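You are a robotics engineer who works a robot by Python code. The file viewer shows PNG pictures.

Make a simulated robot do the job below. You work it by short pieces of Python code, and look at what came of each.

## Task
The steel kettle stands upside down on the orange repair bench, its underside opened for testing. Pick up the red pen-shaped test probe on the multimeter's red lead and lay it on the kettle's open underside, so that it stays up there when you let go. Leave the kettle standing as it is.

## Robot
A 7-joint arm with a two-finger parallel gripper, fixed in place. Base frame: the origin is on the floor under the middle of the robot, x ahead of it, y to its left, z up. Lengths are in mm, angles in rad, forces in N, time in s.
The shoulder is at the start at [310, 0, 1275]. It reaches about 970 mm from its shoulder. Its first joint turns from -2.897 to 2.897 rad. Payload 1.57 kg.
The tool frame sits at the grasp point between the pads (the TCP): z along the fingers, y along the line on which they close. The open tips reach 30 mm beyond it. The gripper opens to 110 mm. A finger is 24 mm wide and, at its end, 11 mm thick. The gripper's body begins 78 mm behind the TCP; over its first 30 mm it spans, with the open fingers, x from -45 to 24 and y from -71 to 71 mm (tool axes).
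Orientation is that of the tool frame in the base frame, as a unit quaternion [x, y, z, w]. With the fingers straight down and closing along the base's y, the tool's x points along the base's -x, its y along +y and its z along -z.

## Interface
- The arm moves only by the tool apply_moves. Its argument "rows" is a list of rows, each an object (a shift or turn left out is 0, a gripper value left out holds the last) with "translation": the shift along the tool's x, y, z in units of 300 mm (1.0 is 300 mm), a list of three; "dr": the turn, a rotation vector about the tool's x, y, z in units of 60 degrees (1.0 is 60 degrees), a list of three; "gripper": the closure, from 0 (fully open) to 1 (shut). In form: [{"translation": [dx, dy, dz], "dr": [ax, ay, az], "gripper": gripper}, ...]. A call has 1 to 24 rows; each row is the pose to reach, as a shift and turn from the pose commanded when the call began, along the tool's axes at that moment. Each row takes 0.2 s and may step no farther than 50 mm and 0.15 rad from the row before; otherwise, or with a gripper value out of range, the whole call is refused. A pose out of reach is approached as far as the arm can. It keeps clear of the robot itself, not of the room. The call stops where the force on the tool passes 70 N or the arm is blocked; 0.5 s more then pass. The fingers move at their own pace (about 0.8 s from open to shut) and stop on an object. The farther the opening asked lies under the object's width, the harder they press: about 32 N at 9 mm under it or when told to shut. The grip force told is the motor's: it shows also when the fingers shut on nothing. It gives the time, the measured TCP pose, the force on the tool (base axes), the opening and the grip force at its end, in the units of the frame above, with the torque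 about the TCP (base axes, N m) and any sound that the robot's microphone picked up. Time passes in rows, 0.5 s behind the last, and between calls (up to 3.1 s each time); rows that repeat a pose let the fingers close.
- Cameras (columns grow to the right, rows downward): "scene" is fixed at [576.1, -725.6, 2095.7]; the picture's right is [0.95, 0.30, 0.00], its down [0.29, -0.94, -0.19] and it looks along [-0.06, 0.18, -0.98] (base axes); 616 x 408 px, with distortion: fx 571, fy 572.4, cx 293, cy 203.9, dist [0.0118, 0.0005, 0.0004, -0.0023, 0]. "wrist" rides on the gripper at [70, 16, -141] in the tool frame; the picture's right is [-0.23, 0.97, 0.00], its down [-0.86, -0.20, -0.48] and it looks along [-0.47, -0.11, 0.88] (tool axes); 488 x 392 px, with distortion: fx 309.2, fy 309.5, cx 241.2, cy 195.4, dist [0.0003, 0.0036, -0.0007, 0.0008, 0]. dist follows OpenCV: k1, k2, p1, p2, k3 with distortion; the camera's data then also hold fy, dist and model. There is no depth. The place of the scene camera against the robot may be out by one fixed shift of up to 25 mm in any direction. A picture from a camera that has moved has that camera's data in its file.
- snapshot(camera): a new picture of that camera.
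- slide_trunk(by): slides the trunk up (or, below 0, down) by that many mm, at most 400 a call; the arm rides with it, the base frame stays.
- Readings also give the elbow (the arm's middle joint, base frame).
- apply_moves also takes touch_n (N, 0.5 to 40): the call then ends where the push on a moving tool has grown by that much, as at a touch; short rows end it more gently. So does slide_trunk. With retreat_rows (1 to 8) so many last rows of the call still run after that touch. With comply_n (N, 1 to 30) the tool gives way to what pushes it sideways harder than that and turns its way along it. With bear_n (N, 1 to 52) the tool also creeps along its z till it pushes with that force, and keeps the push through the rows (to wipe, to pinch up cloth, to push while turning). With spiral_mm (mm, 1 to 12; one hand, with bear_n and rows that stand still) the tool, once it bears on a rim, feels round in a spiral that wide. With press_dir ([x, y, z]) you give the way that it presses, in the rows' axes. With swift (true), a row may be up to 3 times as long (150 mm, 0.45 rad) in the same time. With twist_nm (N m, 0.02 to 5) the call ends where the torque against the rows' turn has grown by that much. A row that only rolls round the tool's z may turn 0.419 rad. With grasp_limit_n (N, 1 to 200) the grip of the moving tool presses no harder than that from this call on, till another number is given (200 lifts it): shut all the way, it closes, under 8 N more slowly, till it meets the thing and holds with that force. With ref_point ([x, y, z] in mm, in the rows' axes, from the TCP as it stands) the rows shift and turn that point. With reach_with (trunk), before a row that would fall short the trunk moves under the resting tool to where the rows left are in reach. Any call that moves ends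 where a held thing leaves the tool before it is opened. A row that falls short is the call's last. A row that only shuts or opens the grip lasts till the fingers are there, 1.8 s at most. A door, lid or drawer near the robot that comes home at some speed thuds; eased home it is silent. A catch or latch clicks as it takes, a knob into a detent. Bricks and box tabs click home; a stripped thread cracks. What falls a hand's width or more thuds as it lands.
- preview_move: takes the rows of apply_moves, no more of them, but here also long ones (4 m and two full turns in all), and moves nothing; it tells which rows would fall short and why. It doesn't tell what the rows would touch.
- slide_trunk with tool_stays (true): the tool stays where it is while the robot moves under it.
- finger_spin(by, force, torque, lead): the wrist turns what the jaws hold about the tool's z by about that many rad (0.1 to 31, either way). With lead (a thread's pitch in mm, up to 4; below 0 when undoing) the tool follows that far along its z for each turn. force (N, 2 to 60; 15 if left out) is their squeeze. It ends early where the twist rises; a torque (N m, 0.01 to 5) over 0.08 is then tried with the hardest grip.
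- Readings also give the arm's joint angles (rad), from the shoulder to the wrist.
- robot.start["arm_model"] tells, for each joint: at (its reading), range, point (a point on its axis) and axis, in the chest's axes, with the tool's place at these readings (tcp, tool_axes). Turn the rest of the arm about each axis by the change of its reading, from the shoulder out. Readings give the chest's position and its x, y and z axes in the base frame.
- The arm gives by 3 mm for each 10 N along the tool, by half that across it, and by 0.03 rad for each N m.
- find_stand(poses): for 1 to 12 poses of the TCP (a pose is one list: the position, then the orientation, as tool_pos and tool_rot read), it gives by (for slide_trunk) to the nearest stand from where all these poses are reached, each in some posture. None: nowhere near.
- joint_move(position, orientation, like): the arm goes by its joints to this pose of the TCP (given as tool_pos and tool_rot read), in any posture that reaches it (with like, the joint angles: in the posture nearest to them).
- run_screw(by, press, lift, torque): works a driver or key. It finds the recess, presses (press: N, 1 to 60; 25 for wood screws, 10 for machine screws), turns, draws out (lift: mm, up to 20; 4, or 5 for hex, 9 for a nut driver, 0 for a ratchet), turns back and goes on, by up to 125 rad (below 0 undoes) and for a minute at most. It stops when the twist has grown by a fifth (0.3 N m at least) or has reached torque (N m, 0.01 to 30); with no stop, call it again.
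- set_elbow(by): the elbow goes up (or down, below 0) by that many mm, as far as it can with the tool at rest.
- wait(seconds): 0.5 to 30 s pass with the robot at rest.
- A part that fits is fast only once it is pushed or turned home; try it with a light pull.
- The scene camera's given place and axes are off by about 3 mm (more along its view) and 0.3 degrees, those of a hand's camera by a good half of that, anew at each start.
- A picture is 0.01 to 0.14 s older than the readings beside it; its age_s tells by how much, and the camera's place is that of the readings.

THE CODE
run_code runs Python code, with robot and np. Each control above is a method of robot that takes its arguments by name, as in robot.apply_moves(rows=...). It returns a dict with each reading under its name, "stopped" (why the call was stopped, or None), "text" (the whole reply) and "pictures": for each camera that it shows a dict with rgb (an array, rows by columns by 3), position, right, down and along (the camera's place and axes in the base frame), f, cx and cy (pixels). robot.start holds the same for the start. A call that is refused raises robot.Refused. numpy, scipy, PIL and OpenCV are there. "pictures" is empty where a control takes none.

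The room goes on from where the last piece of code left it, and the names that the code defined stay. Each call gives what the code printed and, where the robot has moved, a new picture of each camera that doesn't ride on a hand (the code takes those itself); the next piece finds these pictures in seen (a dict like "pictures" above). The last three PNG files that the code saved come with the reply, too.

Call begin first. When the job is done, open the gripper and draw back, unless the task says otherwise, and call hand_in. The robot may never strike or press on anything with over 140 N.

Request:
begin()

```text
The code runs in /workdir/runs/start0.
time_s: 0.0
tool_pos: [234.7, -529.7, 1116.4]
tool_rot: [0.0, 1.0, 0.0, 0.001]
ft_force: [0.5, 0.0, 0.4]
torque: [0.01, -0.01, 0.0]
grip_width: 110.3
finger_force: 0.1
joint angles: [0.93, 1.696, 1.473, 1.67, 1.435, 1.655, 0.531]
elbow: [506.0, -325.2, 1327.4]
trunk travel left (down, up): [-450.0, 160.0]
chest position: [309.9, -0.7, 1274.5]
chest axes: [[1.0, -0.0002, -0.0003], [0.0002, 1.0, 0.0009], [0.0003, -0.0009, 1.0]]
at 0 s; pictures: scene
```

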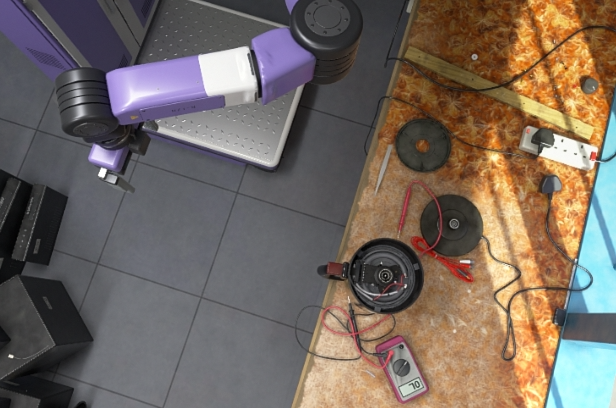

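```python
from PIL import Image
import cv2, json
s=robot.start
print({k:v for k,v in s.items() if k not in('pictures','text')})
for k,p in s['pictures'].items():
    print(k,{a:b for a,b in p.items() if a!='rgb'})
im=s['pictures']['scene']['rgb']
Image.fromarray(im).crop((280,160,500,408)).resize((1100,1240),Image.BICUBIC).save('a.png')
w=robot.snapshot(camera='wrist')
print(w['text'])
Image.fromarray(w['pictures']['wrist']['rgb']).save('w.png')
```

```text
{'stopped': None, 'time_s': 0.0, 'tool_pos': [234.7, -529.7, 1116.4], 'tool_rot': [0.0, 1.0, 0.0, 0.001], 'ft_force': [0.5, 0.0, 0.4], 'torque': [0.01, -0.01, 0.0], 'grip_width': 110.3, 'finger_force': 0.1, 'joint angles': [0.93, 1.696, 1.473, 1.67, 1.435, 1.655, 0.531], 'elbow': [506.0, -325.2, 1327.4], 'trunk travel left (down, up)': [-450.0, 160.0], 'chest position': [309.9, -0.7, 1274.5], 'chest axes': [[1.0, -0.0002, -0.0003], [0.0002, 1.0, 0.0009], [0.0003, -0.0009, 1.0]], 'arm_model': {'at': [0.92956, 1.69681, 1.47306, 1.66993, 1.43518, 1.65457, 0.53075], 'range': [[-2.86234, 2.86234], [-1.46608, 2.16421], [-2.56563, 2.56563], [0.03491, 2.56563], [-2.86234, 2.86234], [-2.00713, 2.00713], [-3.00197, 3.00197]], 'point': [[-0.5, 1.2, 100.9], [-0.4, 1.2, 0.9], [67.5, -89.8, 15.4], [195.4, -324.4, 52.9], [121.7, -411.3, 67.1], [-76.1, -527.2, 86.5], [-76.1, -527.3, 16.5]], 'axis': [[0.0003, -0.0009, -1.0], [-0.8014, -0.5981, 0.0003], [0.5934, -0.7949, 0.1266], [-0.003, -0.1595, -0.9872], [-0.8597, -0.5039, 0.084], [0.5057, -0.8627, 0.0009], [0.0001, -0.001, -1.0]], 'slides': [False, False, False, False, False, False, False], 'tcp': [-76.1, -527.5, -156.5], 'tool_axes': [[-1.0, 0.0005, -0.0001], [0.0005, 1.0, -0.001], [0.0001, -0.001, -1.0]]}}
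scene {'position': array([ 576.1, -725.6, 2095.7]), 'right': array([0.954 , 0.2998, 0.    ]), 'down': array([ 0.2943, -0.9364, -0.1911]), 'along': array([-0.0573,  0.1823, -0.9816]), 'f': 571.0, 'cx': 293.0, 'cy': 203.9, 'fy': 572.4, 'dist': array([ 0.0118,  0.0005,  0.0004, -0.0023,  0.    ]), 'model': 'radial', 'age_s': 0.017}
wrist {'position': array([ 164.9, -512.7, 1256.8]), 'right': array([0.2277, 0.9737, 0.0017]), 'down': array([ 0.8553, -0.2008,  0.4777]), 'along': array([ 0.4654, -0.1073, -0.8785]), 'f': 309.2, 'cx': 241.2, 'cy': 195.4, 'fy': 309.5, 'dist': array([ 0.0003,  0.0036, -0.0007,  0.0008,  0.    ]), 'model': 'radial', 'age_s': 0.024}
taken
at 0 s; pictures: a.png, w.png
```

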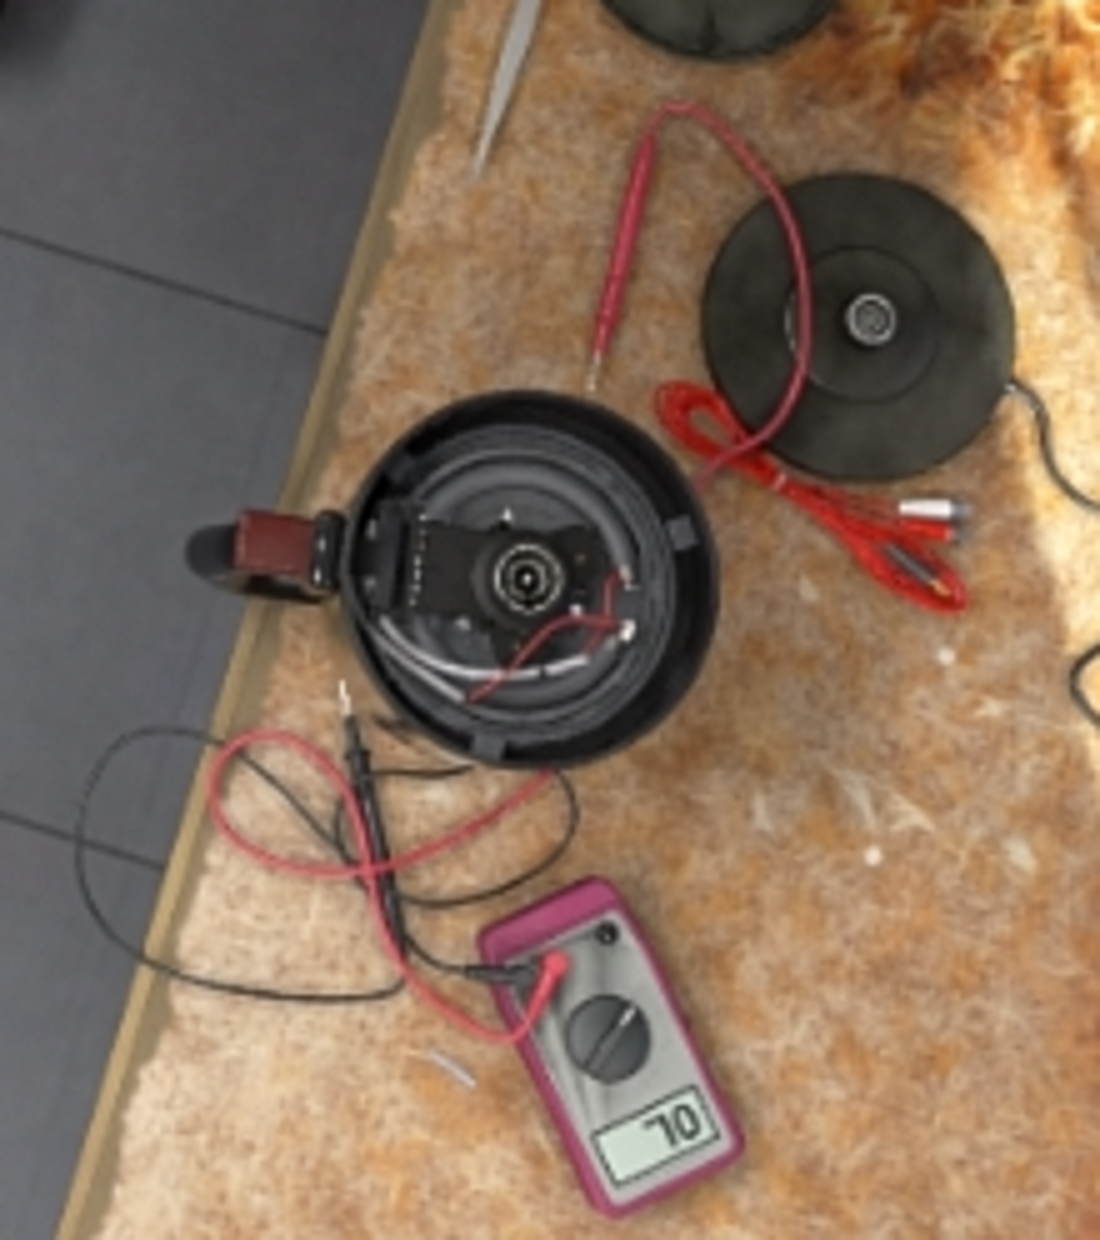

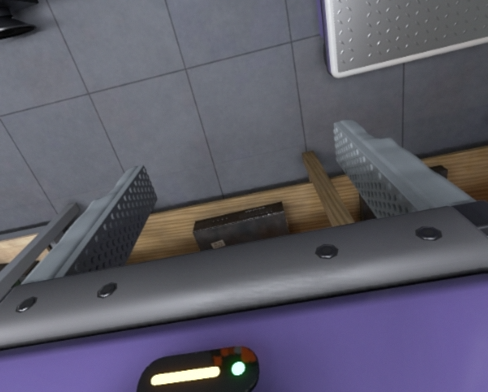

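```python
from scipy.spatial.transform import Rotation as R, Slerp
np.set_printoptions(precision=2,suppress=True)
cur={'p':np.array(s['tool_pos']),'R':R.from_quat(s['tool_rot'])}
last=s
def info(r):
    print({k:r.get(k) for k in ('stopped','time_s','tool_pos','tool_rot','ft_force','torque','grip_width','finger_force','joint angles','elbow')})
def mkrows(p,Rt,step=40,rstep=0.12,grip=None,n=None):
    p0,R0=cur['p'],cur['R']
    d=R0.inv().apply(np.array(p,float)-p0); rv=(R0.inv()*Rt).as_rotvec()
    if n is None: n=max(1,int(np.ceil(max(np.linalg.norm(d)/step,np.linalg.norm(rv)/rstep))))
    rows=[]
    for i in range(1,n+1):
        row={'translation':list(d*i/n/300),'dr':list(rv*i/n/(np.pi/3))}
        if grip is not None: row['gripper']=grip
        rows.append(row)
    return rows
def go(p,Rt=None,step=40,rstep=0.12,grip=None,quiet=False,**kw):
    global last
    if Rt is None: Rt=cur['R']
    p=np.array(p,float)
    while True:
        rows=mkrows(p,Rt,step,rstep,grip)
        part=rows[:24]
        r=robot.apply_moves(rows=part,**kw); last=r
        l=part[-1]
        np_=cur['p']+cur['R'].apply(np.array(l['translation'])*300)
        nR=cur['R']*R.from_rotvec(np.array(l['dr'])*np.pi/3)
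        if r['stopped'] or np.linalg.norm(np_-np.array(r['tool_pos']))>5:
            cur['p']=np.array(r['tool_pos']); cur['R']=R.from_quat(r['tool_rot'])
            print('SHORT/STOP',r['text']); return r
        cur['p']=np_; cur['R']=nR
        if len(rows)<=24: break
    if not quiet: info(r)
    return r
def prev(p,Rt):
    r=robot.preview_move(rows=mkrows(p,Rt,n=8)); print(r['text'])
def ray(pic,u,v):
    K=np.array([[pic['f'],0,pic['cx']],[0,pic['fy'],pic['cy']],[0,0,1]])
    a,b=cv2.undistortPoints(np.array([[[u,v]]],float),K,np.array(pic['dist']))[0,0]
    d=np.array(pic['along'])+a*np.array(pic['right'])+b*np.array(pic['down'])
    return np.array(pic['position']),d/np.linalg.norm(d)
def onz(pic,u,v,z):
    o,d=ray(pic,u,v); return o+d*(z-o[2])/d[2]
def tri(*obs):
    A=np.zeros((3,3));b=np.zeros(3);rs=[ray(*o) for o in obs]
    for o,d in rs:
        M=np.eye(3)-np.outer(d,d);A+=M;b+=M@o
    x=np.linalg.solve(A,b)
    return x,np.array([np.linalg.norm(np.cross(x-o,d)) for o,d in rs])
def proj(pic,P):
    P=np.atleast_2d(P).astype(float)-pic['position']
    c=np.stack([P@pic['right'],P@pic['down'],P@pic['along']],1)
    K=np.array([[pic['f'],0,pic['cx']],[0,pic['fy'],pic['cy']],[0,0,1]])
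    return cv2.projectPoints(c,np.zeros(3),np.zeros(3),K,np.array(pic['dist']))[0][:,0]
def snap(cam,name,sc=2,box=None):
    p=robot.snapshot(camera=cam)['pictures'][cam]
    show(p,name,sc,box); return p
def show(p,name,sc=2,box=None):
    im=Image.fromarray(p['rgb'])
    if box: im=im.crop(box)
    im.resize((im.width*sc,im.height*sc),Image.BICUBIC).save(name+'.png')
def Rdown(yaw): # yaw in degrees about base z, from the start attitude
    return R.from_euler('z',yaw,degrees=True)*R.from_quat([0,1,0,0])
S0=s['pictures']['scene']
for z in (750,850,950):
    print(z,onz(S0,398.4,238,z),onz(S0,410,188,z),onz(S0,386,276,z+200))
prev([500,-500,1300],Rdown(0))
prev([700,-500,1250],Rdown(0))
```

```text
750 [ 761.05 -479.1   750.  ] [ 755.54 -353.67  750.  ] [ 730.2  -596.62  950.  ]
850 [ 747.31 -497.41  850.  ] [ 742.2  -381.31  850.  ] [ 716.75 -607.88 1050.  ]
950 [ 733.57 -515.73  950.  ] [ 728.87 -408.95  950.  ] [ 703.3  -619.14 1150.  ]
every row is in reach
every row is in reach
at 0 s; pictures: scene
```

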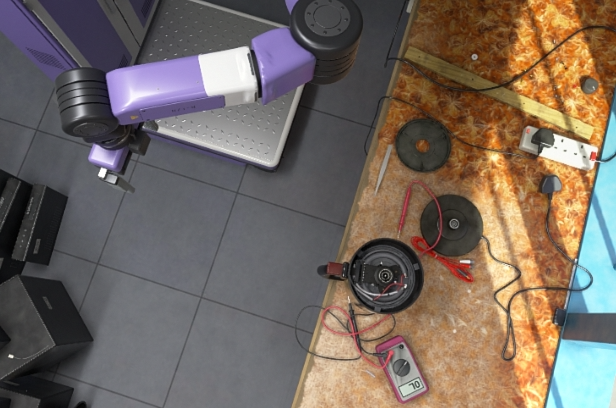

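```python
go([300,-520,1280],Rdown(0))
go([560,-500,1280],Rdown(0))
W1=snap('wrist','w1')
```

```text
{'stopped': None, 'time_s': 2.1, 'tool_pos': [302.0, -518.8, 1281.2], 'tool_rot': [0.001, 1.0, 0.0, 0.001], 'ft_force': [0.7, -0.1, 0.5], 'torque': [-0.01, 0.0, 0.03], 'grip_width': 110.3, 'finger_force': 0.1, 'joint angles': [0.824, 1.916, 1.272, 1.524, 1.223, 1.868, 0.691], 'elbow': [524.4, -287.5, 1414.0]}
{'stopped': None, 'time_s': 4.6, 'tool_pos': [560.0, -498.6, 1279.4], 'tool_rot': [0.001, 1.0, 0.0, 0.0], 'ft_force': [0.3, -0.8, -0.1], 'torque': [-0.01, 0.0, -0.04], 'grip_width': 110.3, 'finger_force': 0.2, 'joint angles': [0.429, 1.918, 1.328, 1.347, 1.271, 1.873, 1.278], 'elbow': [615.6, -182.9, 1412.9]}
at 5 s; pictures: scene, w1.png
```

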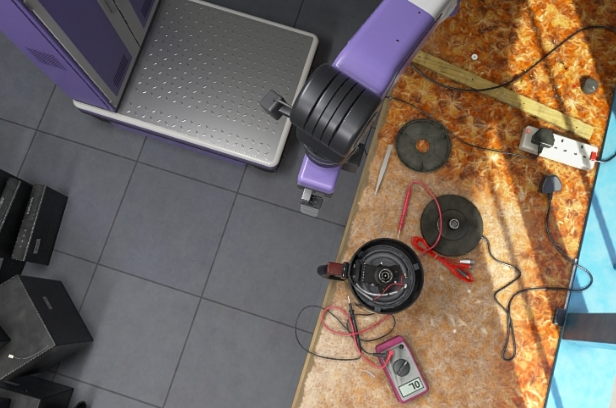

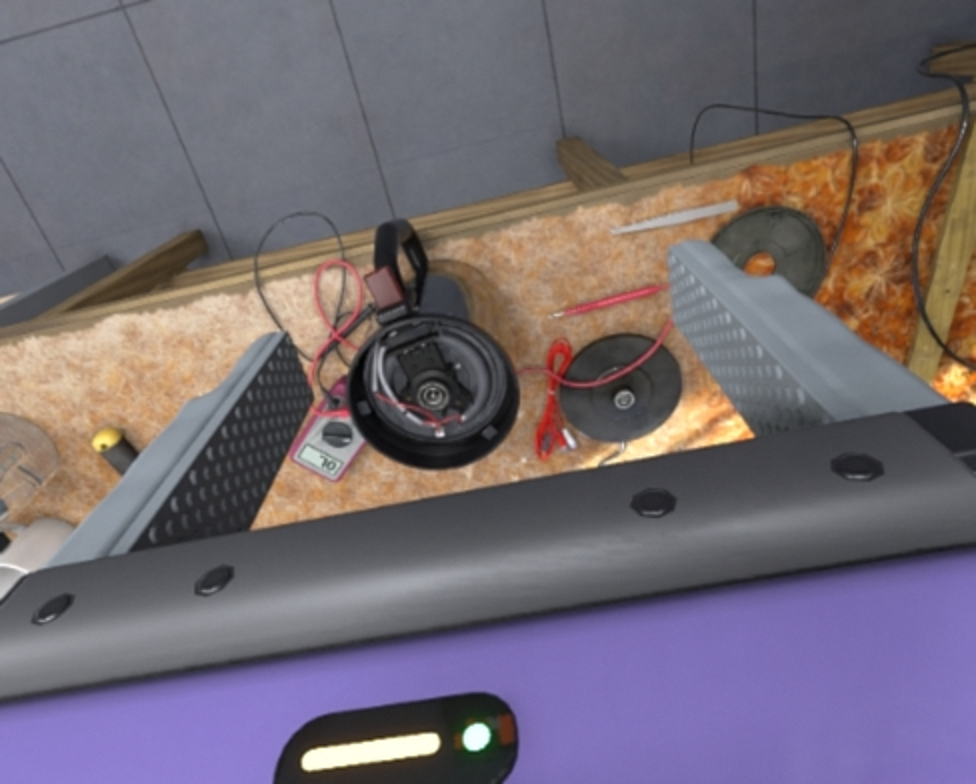

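```python
def px(x,y,sc=2,box=(0,0)): return (box[0]+(x+.5)/sc-.5, box[1]+(y+.5)/sc-.5)
B0=(280,160)
print('conn',tri((W1,*px(432,396)),(S0,*px(527,577,5,B0))))
print('baseconn',tri((W1,*px(624,399)),(S0,*px(871,319,5,B0))))
print('probe nose',tri((W1,*px(563,313)),(S0,*px(598,352,5,B0))))
print('tweez',tri((W1,*px(612,233)),(S0,*px(474,181,5,B0))))
go([690,-520,1250],Rdown(0))
W2=snap('wrist','w2',3,(60,0,440,260))
```

```text
conn (array([ 733.21, -589.35,  941.59]), array([6.53, 6.53]))
baseconn (array([ 872.85, -406.52,  783.04]), array([7.06, 7.06]))
probe nose (array([ 759.93, -455.83,  757.29]), array([6.31, 6.31]))
tweez (array([ 681.54, -391.95,  757.98]), array([8.4, 8.4]))
{'stopped': None, 'time_s': 6.4, 'tool_pos': [690.8, -520.0, 1248.7], 'tool_rot': [0.0, 1.0, 0.0, 0.0], 'ft_force': [0.8, -0.7, -0.3], 'torque': [0.01, 0.02, -0.02], 'grip_width': 110.3, 'finger_force': 0.0, 'joint angles': [0.489, 1.869, 1.429, 0.911, 1.412, 1.862, 1.696], 'elbow': [611.4, -202.5, 1391.2]}
at 6 s; pictures: scene, w2.png
```

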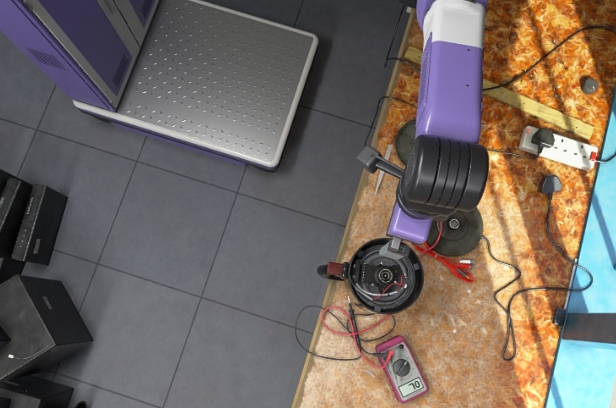

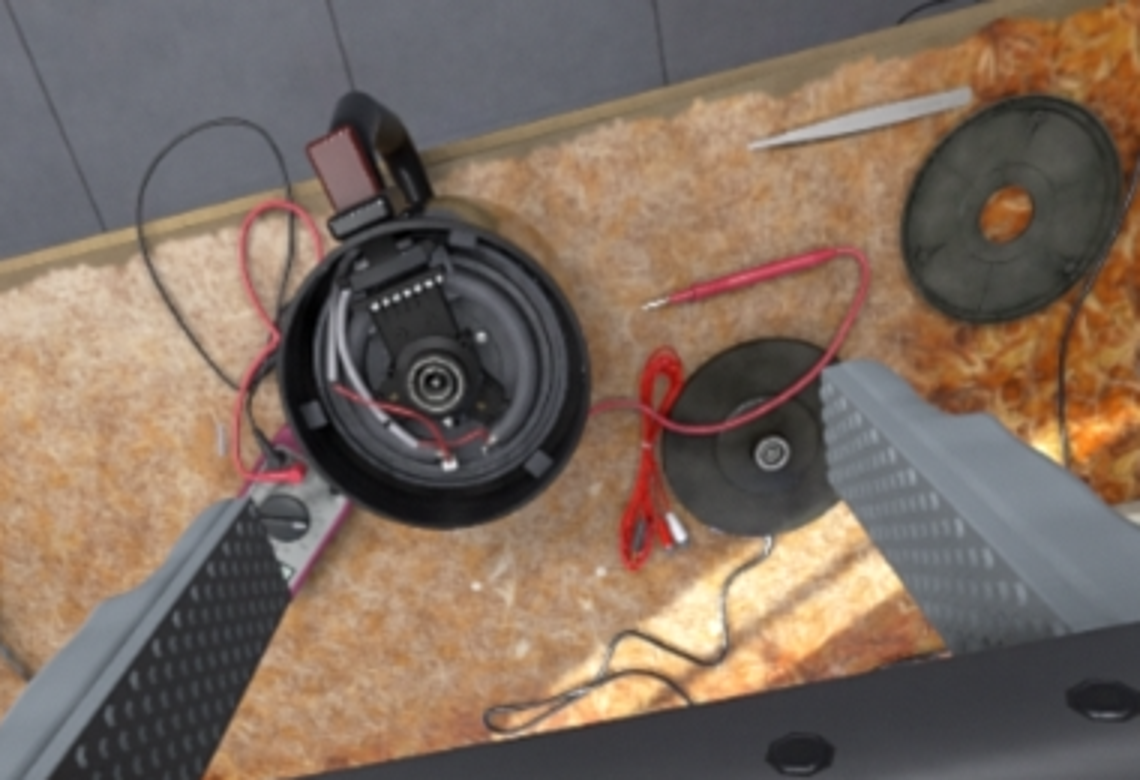

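```python
B2=(60,0)
print('conn',tri((W1,*px(432,396)),(W2,*px(435,382,3,B2))))
print('baseconn',tri((W1,*px(624,399)),(W2,*px(771,453,3,B2))))
print('probe nose',tri((W1,*px(563,313)),(W2,*px(668,300,3,B2))))
print('tweez',tri((W1,*px(612,233)),(W2,*px(750,147,3,B2))))
go([730,-570,1100],Rdown(0))
W3=snap('wrist','w3',3,(60,0,488,280))
go([700,-430,1080],Rdown(0))
W4=snap('wrist','w4',3,(0,0,428,280))
```

```text
conn (array([ 732.93, -581.64,  951.43]), array([0.92, 0.92]))
baseconn (array([ 877.51, -398.94,  780.71]), array([0.52, 0.52]))
probe nose (array([ 764.94, -449.45,  754.15]), array([0.79, 0.79]))
tweez (array([ 685.  , -384.57,  759.33]), array([0.18, 0.18]))
{'stopped': None, 'time_s': 7.8, 'tool_pos': [728.5, -569.6, 1099.9], 'tool_rot': [0.0, 1.0, 0.001, -0.002], 'ft_force': [-0.7, 0.0, 0.1], 'torque': [0.0, 0.01, 0.0], 'grip_width': 110.3, 'finger_force': 0.1, 'joint angles': [0.648, 1.669, 1.548, 0.613, 1.531, 1.667, 1.88], 'elbow': [589.1, -257.1, 1313.4]}
{'stopped': None, 'time_s': 9.1, 'tool_pos': [697.1, -429.7, 1078.9], 'tool_rot': [0.0, 1.0, -0.001, 0.001], 'ft_force': [0.2, 0.2, 0.0], 'torque': [0.02, 0.03, -0.04], 'grip_width': 110.3, 'finger_force': 0.0, 'joint angles': [0.134, 1.642, 1.524, 1.503, 1.504, 1.62, 1.501], 'elbow': [682.9, -89.6, 1304.0]}
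at 9 s; pictures: scene, w3.png, w4.png
```

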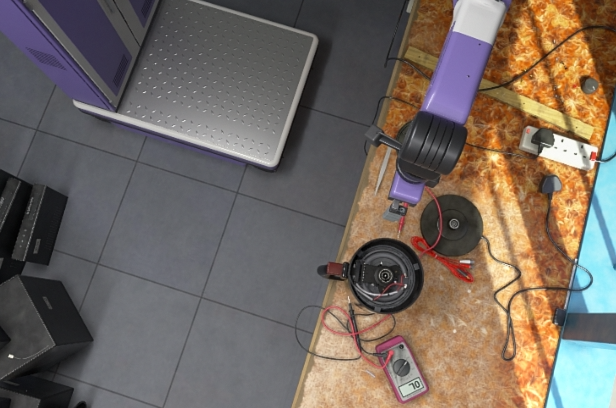

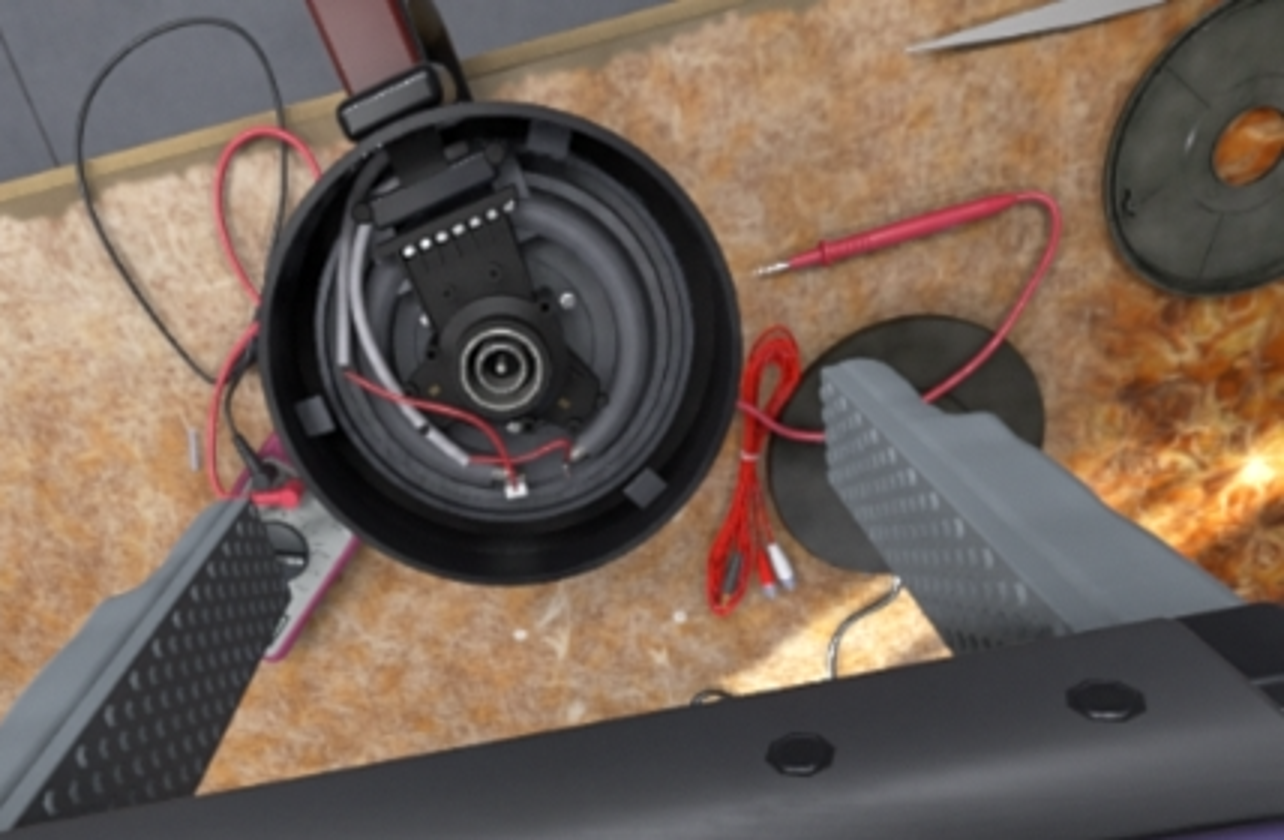

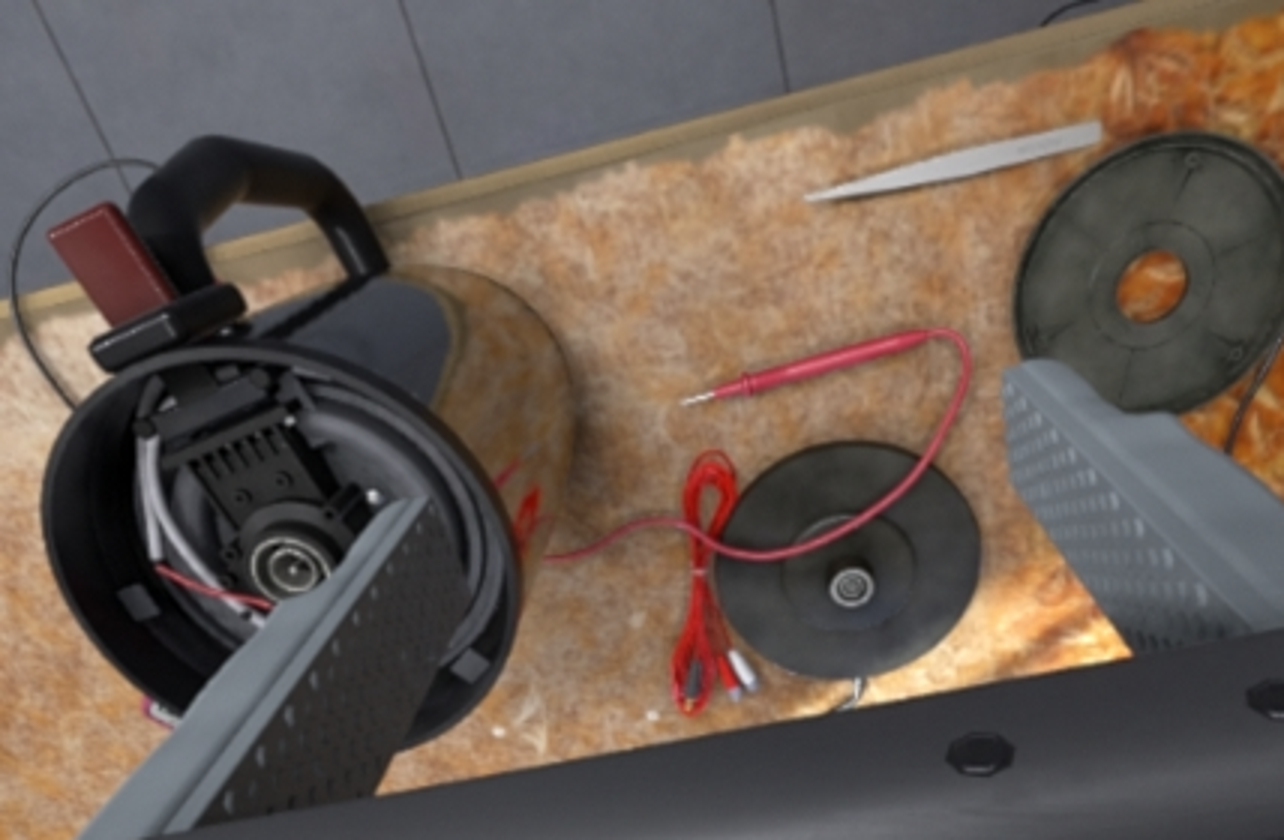

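```python
B3=(60,0);B4=(0,0)
def T(name,*a):
    x,e=tri(*a);print(name,x,e);return x
T('conn',(W1,*px(432,396)),(W2,*px(435,382,3,B2)),(W3,*px(501,368,3,B3)),(W4,*px(293,571,3,B4)))
T('tip',(W2,*px(643,307,3,B2)),(W3,*px(753,273,3,B3)),(W4,*px(681,404,3,B4)))
T('nose',(W2,*px(668,300,3,B2)),(W3,*px(789,265,3,B3)),(W4,*px(715,394,3,B4)))
T('guard',(W2,*px(697,292,3,B2)),(W3,*px(826,253,3,B3)),(W4,*px(749,385,3,B4)))
T('rear',(W2,*px(833,254,3,B2)),(W3,*px(1018,199,3,B3)),(W4,*px(929,333,3,B4)))
T('tweez',(W1,*px(612,233)),(W2,*px(750,147,3,B2)),(W3,*px(908,50,3,B3)),(W4,*px(806,198,3,B4)))
T('lug1',(W2,*px(313,414,3,B2)),(W3,*px(315,416,3,B3)),(W4,*px(139,602,3,B4)))
T('lug2',(W2,*px(539,464,3,B2)),(W3,*px(645,488,3,B3)),(W4,*px(468,666,3,B4)))
T('lug3',(W2,*px(462,238,3,B2)),(W3,*px(549,138,3,B3)))
T('screw',(W2,*px(481,337,3,B2)),(W3,*px(567,300,3,B3)),(W4,*px(373,496,3,B4)))
T('wire end',(W2,*px(338,388,3,B2)),(W3,*px(346,373,3,B3)),(W4,*px(157,568,3,B4)))
T('term',(W2,*px(450,464,3,B2)),(W3,*px(516,490,3,B3)))
T('spot',(W2,*px(601,571,3,B2)),(W3,*px(680,617,3,B3)),(W4,*px(653,715,3,B4)))
T('spot2',(W2,*px(476,585,3,B2)),(W3,*px(520,634,3,B3)),(W4,*px(499,732,3,B4)))
T('fin1',(W2,*px(376,306,3,B2)),(W3,*px(409,251,3,B3)),(W4,*px(194,464,3,B4)))
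from scipy.optimize import least_squares
rim={'W3':(W3,B3,[(259,350),(300,480),(400,562),(510,585),(640,545),(725,430),(742,330),(715,225),(640,140),(520,101),(330,165),(275,255)]),
'W2':(W2,B2,[(278,370),(310,462),(380,517),(445,529),(530,503),(585,420),(590,360),(560,285),(500,232),(310,275)]),
'W4':(W4,B4,[(41,510),(60,600),(120,685),(470,712),(515,630),(521,580),(58,430),(100,378)])}
def res(q):
    o=[]
    for pic,B,pts in rim.values():
        for p in pts:
            P=onz(pic,*px(*p,3,B),q[2]); o.append(np.hypot(P[0]-q[0],P[1]-q[1])-q[3])
    return o
f=least_squares(res,[733,-581,960,75]);print(f.x,np.round(f.fun,1))
show(W3,'k',6,(135,20,320,205))
```

```text
conn [ 733.  -582.1  950.3] [0.78 1.22 0.49 0.62]
tip [ 765.16 -466.8   753.93] [1.21 0.61 0.6 ]
nose [ 765.25 -448.79  751.54] [0.53 0.42 0.92]
guard [ 763.66 -430.2   754.22] [1.37 0.49 0.94]
rear [ 759.78 -337.9   753.17] [1.55 0.73 1.68]
tweez [ 684.32 -385.43  756.18] [2.13 1.56 2.16 2.01]
lug1 [ 737.72 -649.06  936.52] [1.14 0.7  0.94]
lug2 [ 788.9  -544.36  938.02] [1.98 0.74 1.43]
lug3 [ 673.97 -552.62  936.24] [0.91 0.91]
screw [ 722.24 -557.6   925.36] [1.23 0.61 0.84]
wire end [ 725.59 -631.74  941.71] [2.56 1.56 1.4 ]
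term [ 787.16 -591.91  917.16] [0.33 0.33]
spot [ 957.4  -534.57  748.87] [1.25 1.03 1.22]
spot2 [ 945.95 -632.45  751.09] [1.34 1.08 0.63]
fin1 [ 693.52 -600.8   941.76] [1.55 1.22 0.64]
[ 732.2  -580.96  959.12   74.57] [ 0.3  1.6  0.6 -0.2 -0.5 -2.4 -1.6 -0.2  0.4 -0.6  0.4 -0.3 -2.1 -1.
  0.2  0.4  1.4  0.2  0.8  1.   1.4 -2.4 -1.  -0.1  1.8 -1.3 -0.4  1.4
  0.4  1.7]
at 9 s; pictures: k.png
```

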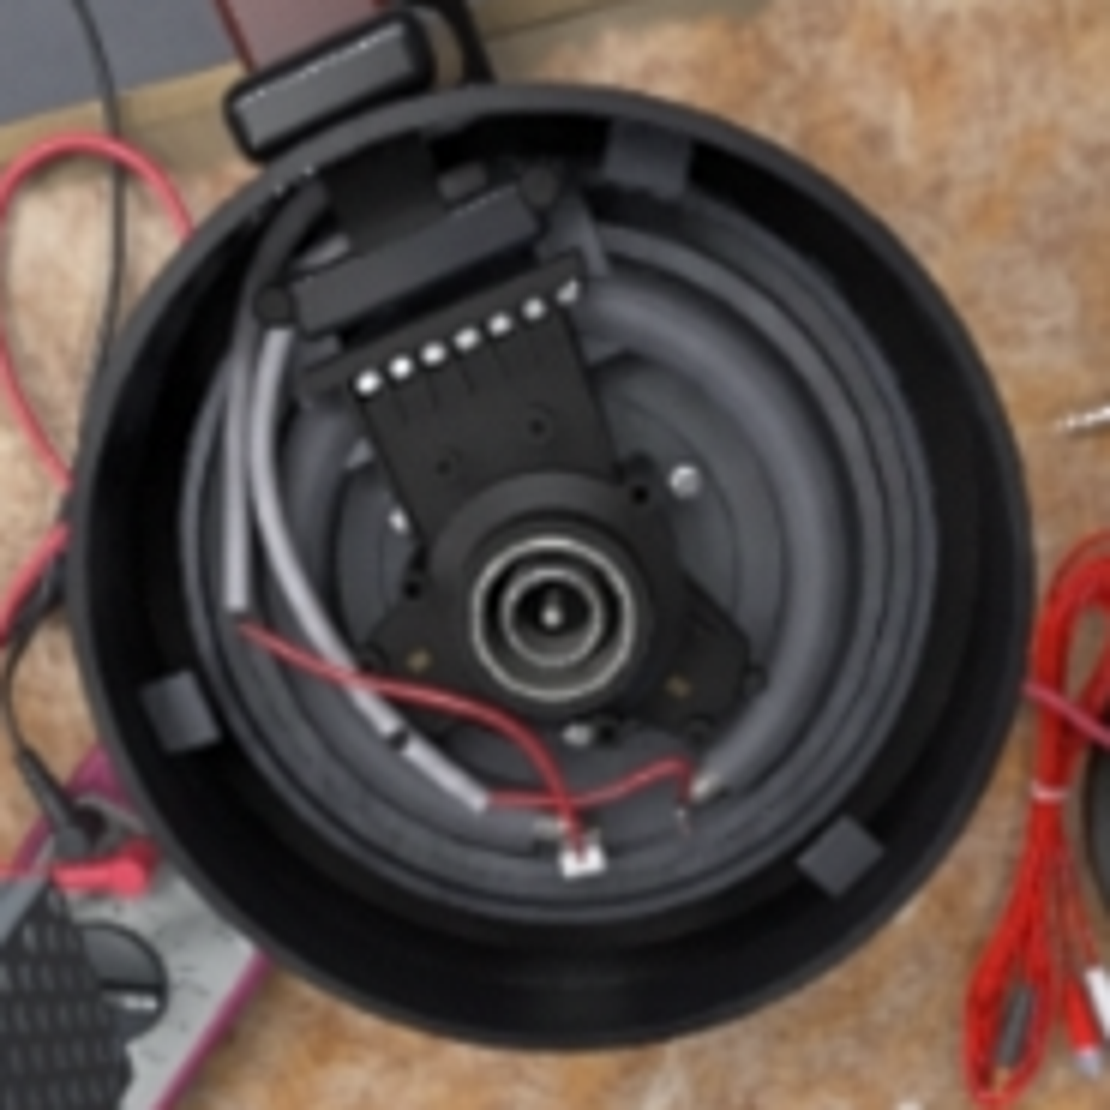

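```python
def ortho(pic,z,x0,x1,y0,y1,name,k=4,grid=20):
    xs=np.arange(x0,x1,1/k); ys=np.arange(y1,y0,-1/k)
    X,Y=np.meshgrid(xs,ys); P=np.stack([X.ravel(),Y.ravel(),np.full(X.size,z)],1)
    uv=proj(pic,P).reshape(X.shape+(2,)).astype(np.float32)
    o=cv2.remap(pic['rgb'],uv[...,0],uv[...,1],cv2.INTER_CUBIC)
    for x in range(int(np.ceil(x0/grid))*grid,x1,grid):
        cv2.line(o,(int((x-x0)*k),0),(int((x-x0)*k),10),(0,255,255),1);cv2.putText(o,str(x),(int((x-x0)*k)-12,24),0,.4,(0,255,255))
        for y in range(int(np.ceil(y0/grid))*grid,y1,grid): cv2.circle(o,(int((x-x0)*k),int((y1-y)*k)),1,(0,255,255),-1)
    for y in range(int(np.ceil(y0/grid))*grid,y1,grid):
        cv2.putText(o,str(y),(2,int((y1-y)*k)+4),0,.4,(0,255,255))
    Image.fromarray(o).save(name+'.png')
ortho(W3,940,640,830,-675,-485,'ko',5)
prev([762,-375,1080],Rdown(92))
prev([762,-375,780],Rdown(92))
go([762,-375,1080],Rdown(92),grip=0.7)
W5=snap('wrist','w5',2)
sc=snap('scene','sc',5,(330,80,500,260))
```

```text
every row is in reach
every row is in reach
{'stopped': None, 'time_s': 12.3, 'tool_pos': [762.2, -374.9, 1079.9], 'tool_rot': [0.721, -0.693, -0.003, 0.002], 'ft_force': [0.3, 0.9, -0.2], 'torque': [0.0, 0.0, 0.02], 'grip_width': 32.6, 'finger_force': 0.1, 'joint angles': [0.01, 1.663, 1.552, 1.454, 1.475, 1.602, 0.07], 'elbow': [690.7, -42.2, 1312.2]}
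at 12 s; pictures: scene, ko.png, w5.png, sc.png
```

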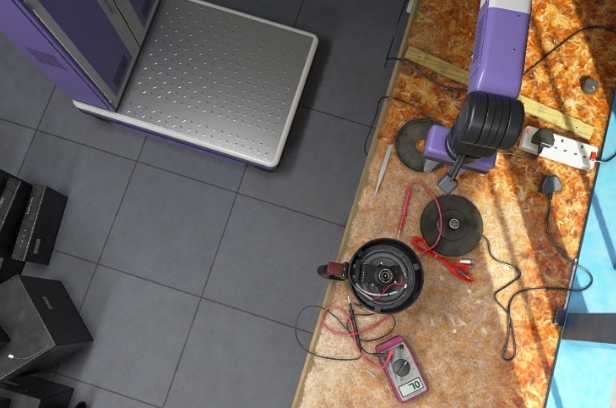

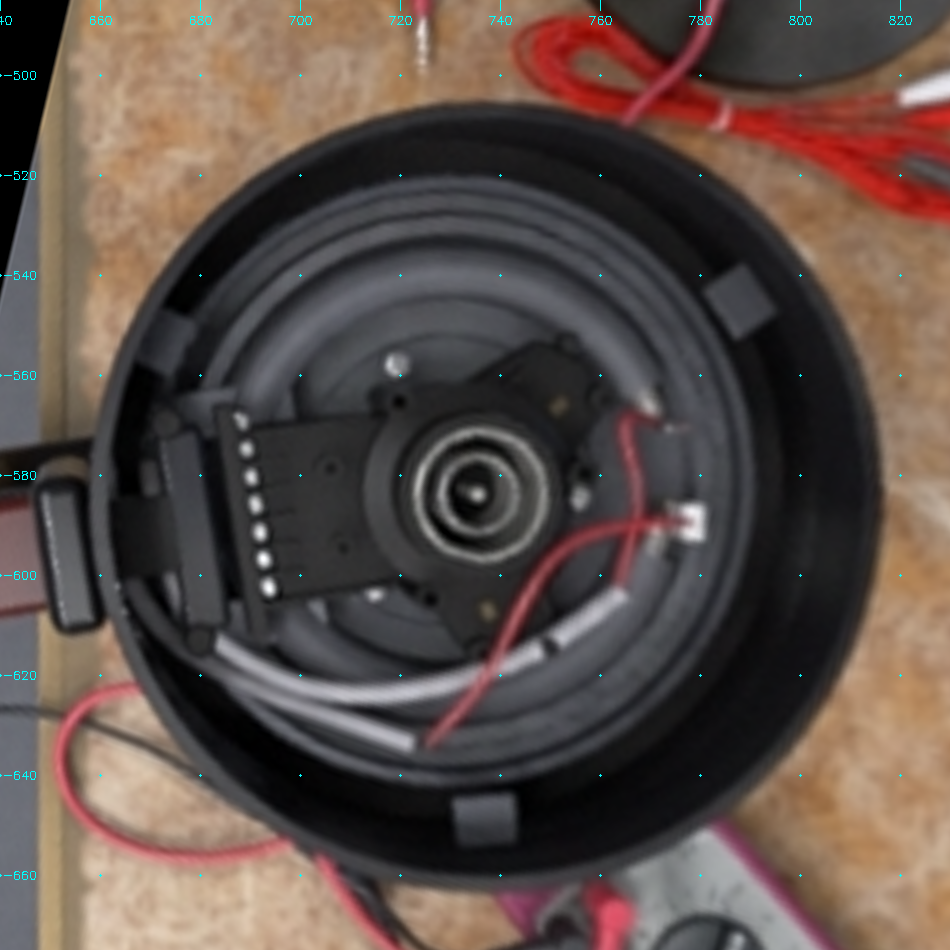

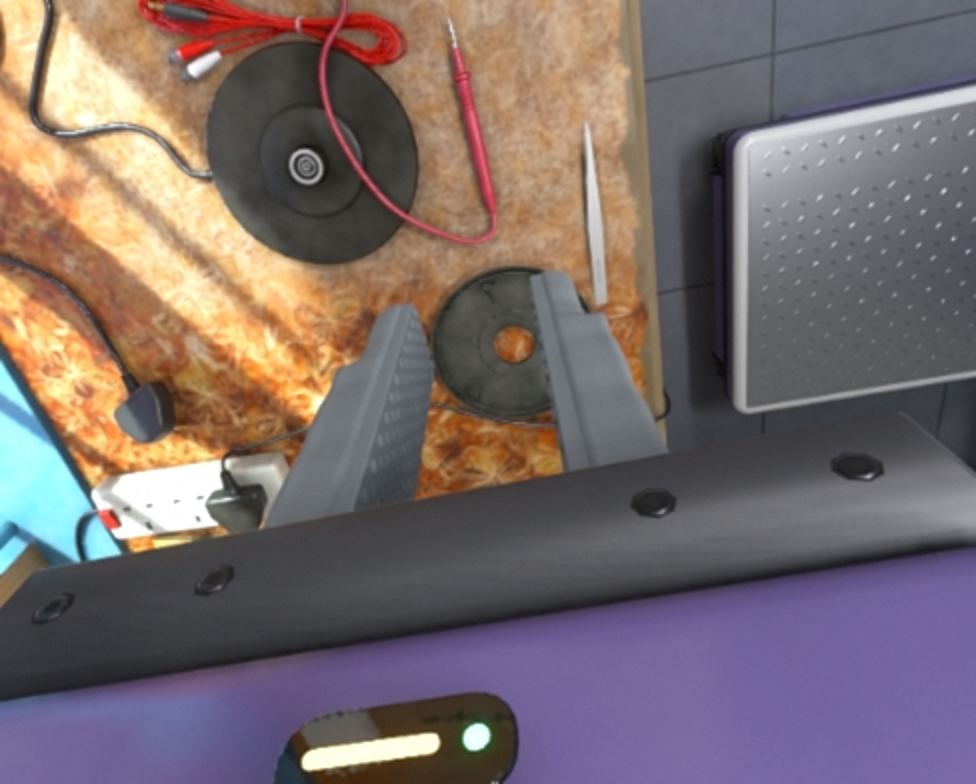

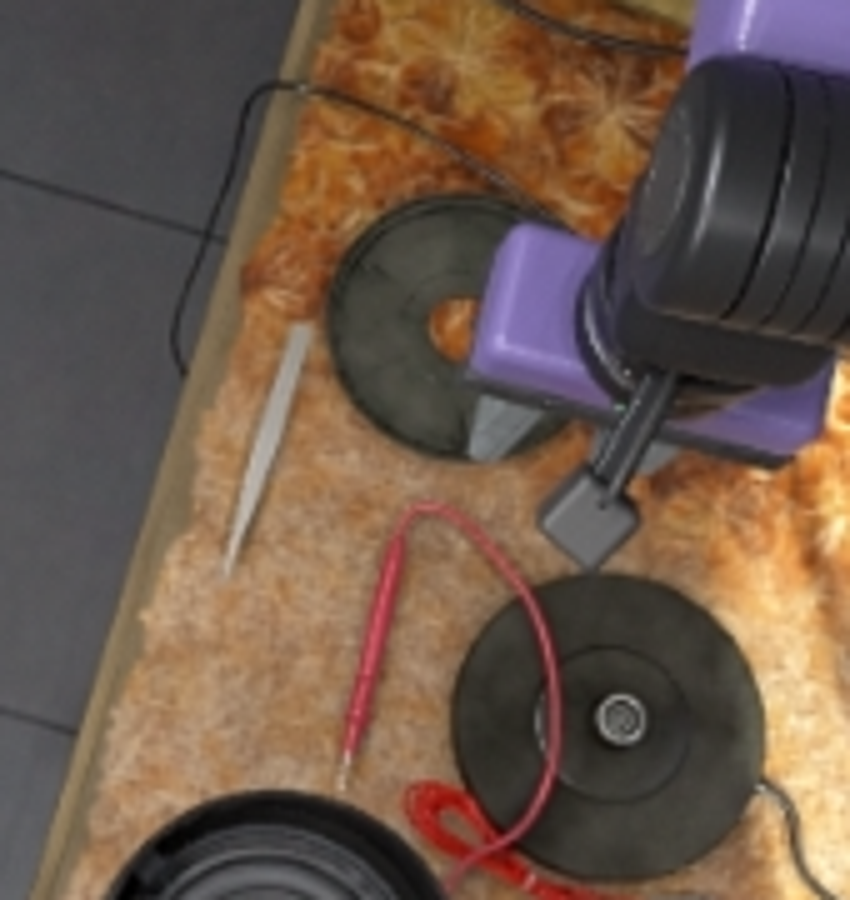

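```python
go([762,-375,880],Rdown(92),step=30,grip=0.7)
robot.wait(seconds=0.5)
W6=snap('wrist','w6',2)
ortho(W6,755,700,860,-490,-300,'po',5)
```

```text
{'stopped': None, 'time_s': 14.2, 'tool_pos': [759.5, -372.6, 880.2], 'tool_rot': [0.718, -0.696, -0.004, 0.001], 'ft_force': [-1.3, -0.5, -0.3], 'torque': [0.0, 0.01, -0.02], 'grip_width': 32.6, 'finger_force': 0.1, 'joint angles': [0.037, 1.403, 1.768, 1.382, 1.695, 1.351, 0.089], 'elbow': [684.0, -51.8, 1203.0]}
at 15 s; pictures: scene, w6.png, po.png
```

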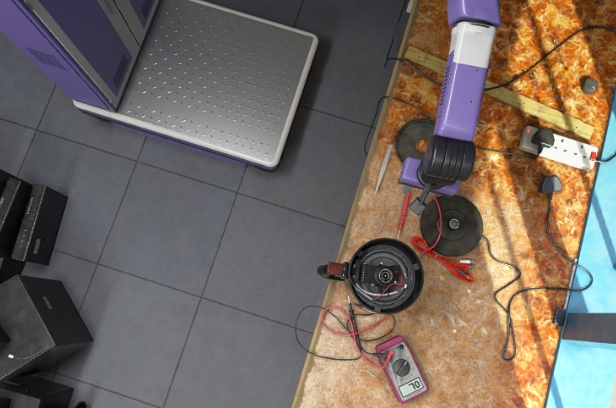

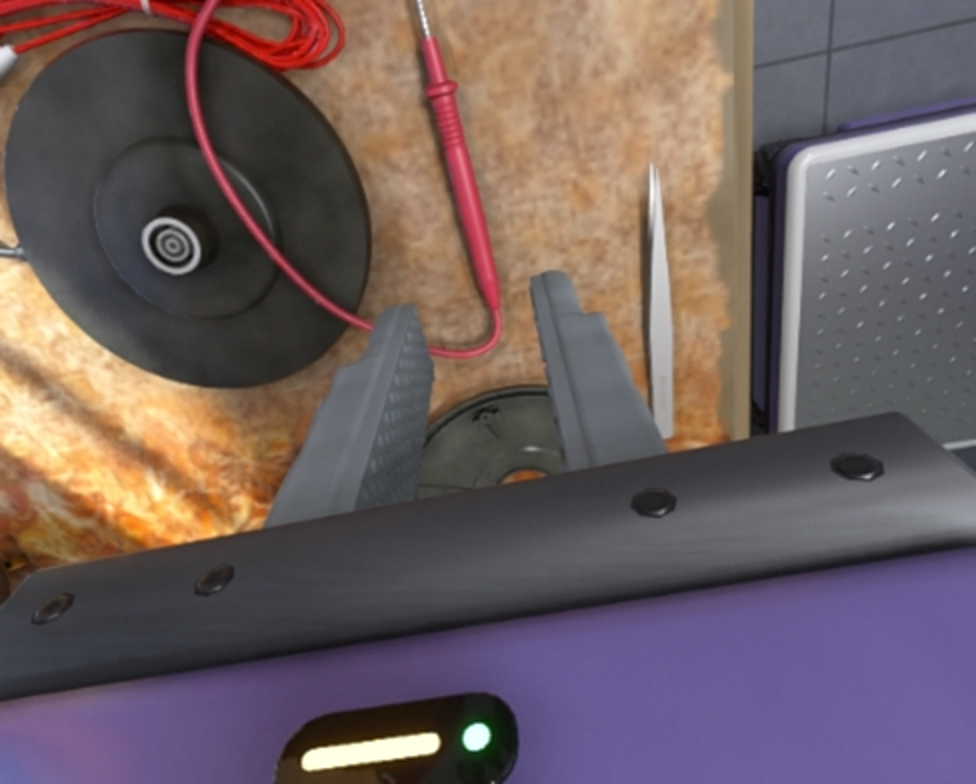

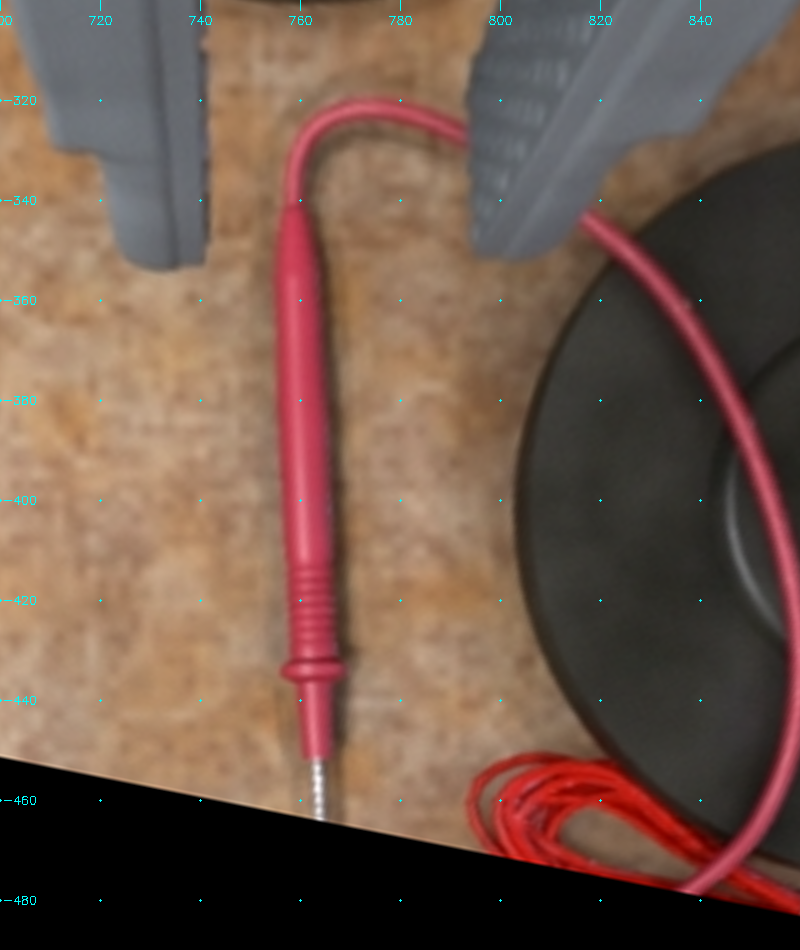

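```python
go([761,-377,805],Rdown(92.5),step=20,grip=0.72)
W7=snap('wrist','w7',2)
r=go([761,-377,772],Rdown(92.5),step=2,touch_n=3)
info(r)
W8=snap('wrist','w8',2)
```

```text
{'stopped': None, 'time_s': 15.9, 'tool_pos': [759.2, -374.7, 805.3], 'tool_rot': [0.721, -0.693, 0.0, 0.001], 'ft_force': [0.8, 1.3, 0.2], 'torque': [0.01, -0.01, -0.06], 'grip_width': 30.5, 'finger_force': 0.0, 'joint angles': [0.077, 1.29, 1.813, 1.265, 1.778, 1.26, 0.122], 'elbow': [667.7, -62.0, 1158.5]}
SHORT/STOP time_s: 19.3
tool_pos: [759.7, -376.8, 780.8]
tool_rot: [0.721, -0.693, 0.001, 0.002]
ft_force: [-0.3, -1.9, 1.3]
torque: [-0.07, 0.01, 0.04]
grip_width: 30.5
finger_force: 0.4
joint angles: [0.098, 1.253, 1.827, 1.208, 1.792, 1.225, 0.145]
elbow: [664.9, -71.6, 1147.4]
joints allow a turn about the tool's z of: [2.793, -3.316]
trunk travel left (down, up): [-449.0, 161.0]
chest position: [310.1, -1.0, 1273.1]
chest axes: [[1.0, 0.0, -0.0007], [0.0, 1.0, 0.0004], [0.0007, -0.0004, 1.0]]
stopped in row 15: the force on the tool changed by as much as was asked; the commanded pose now lies on the row's line, as far along as the tool got
{'stopped': "stopped in row 15: the force on the tool changed by as much as was asked; the commanded pose now lies on the row's line, as far along as the tool got", 'time_s': 19.3, 'tool_pos': [759.7, -376.8, 780.8], 'tool_rot': [0.721, -0.693, 0.001, 0.002], 'ft_force': [-0.3, -1.9, 1.3], 'torque': [-0.07, 0.01, 0.04], 'grip_width': 30.5, 'finger_force': 0.4, 'joint angles': [0.098, 1.253, 1.827, 1.208, 1.792, 1.225, 0.145], 'elbow': [664.9, -71.6, 1147.4]}
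at 19 s; pictures: scene, w7.png, w8.png
```

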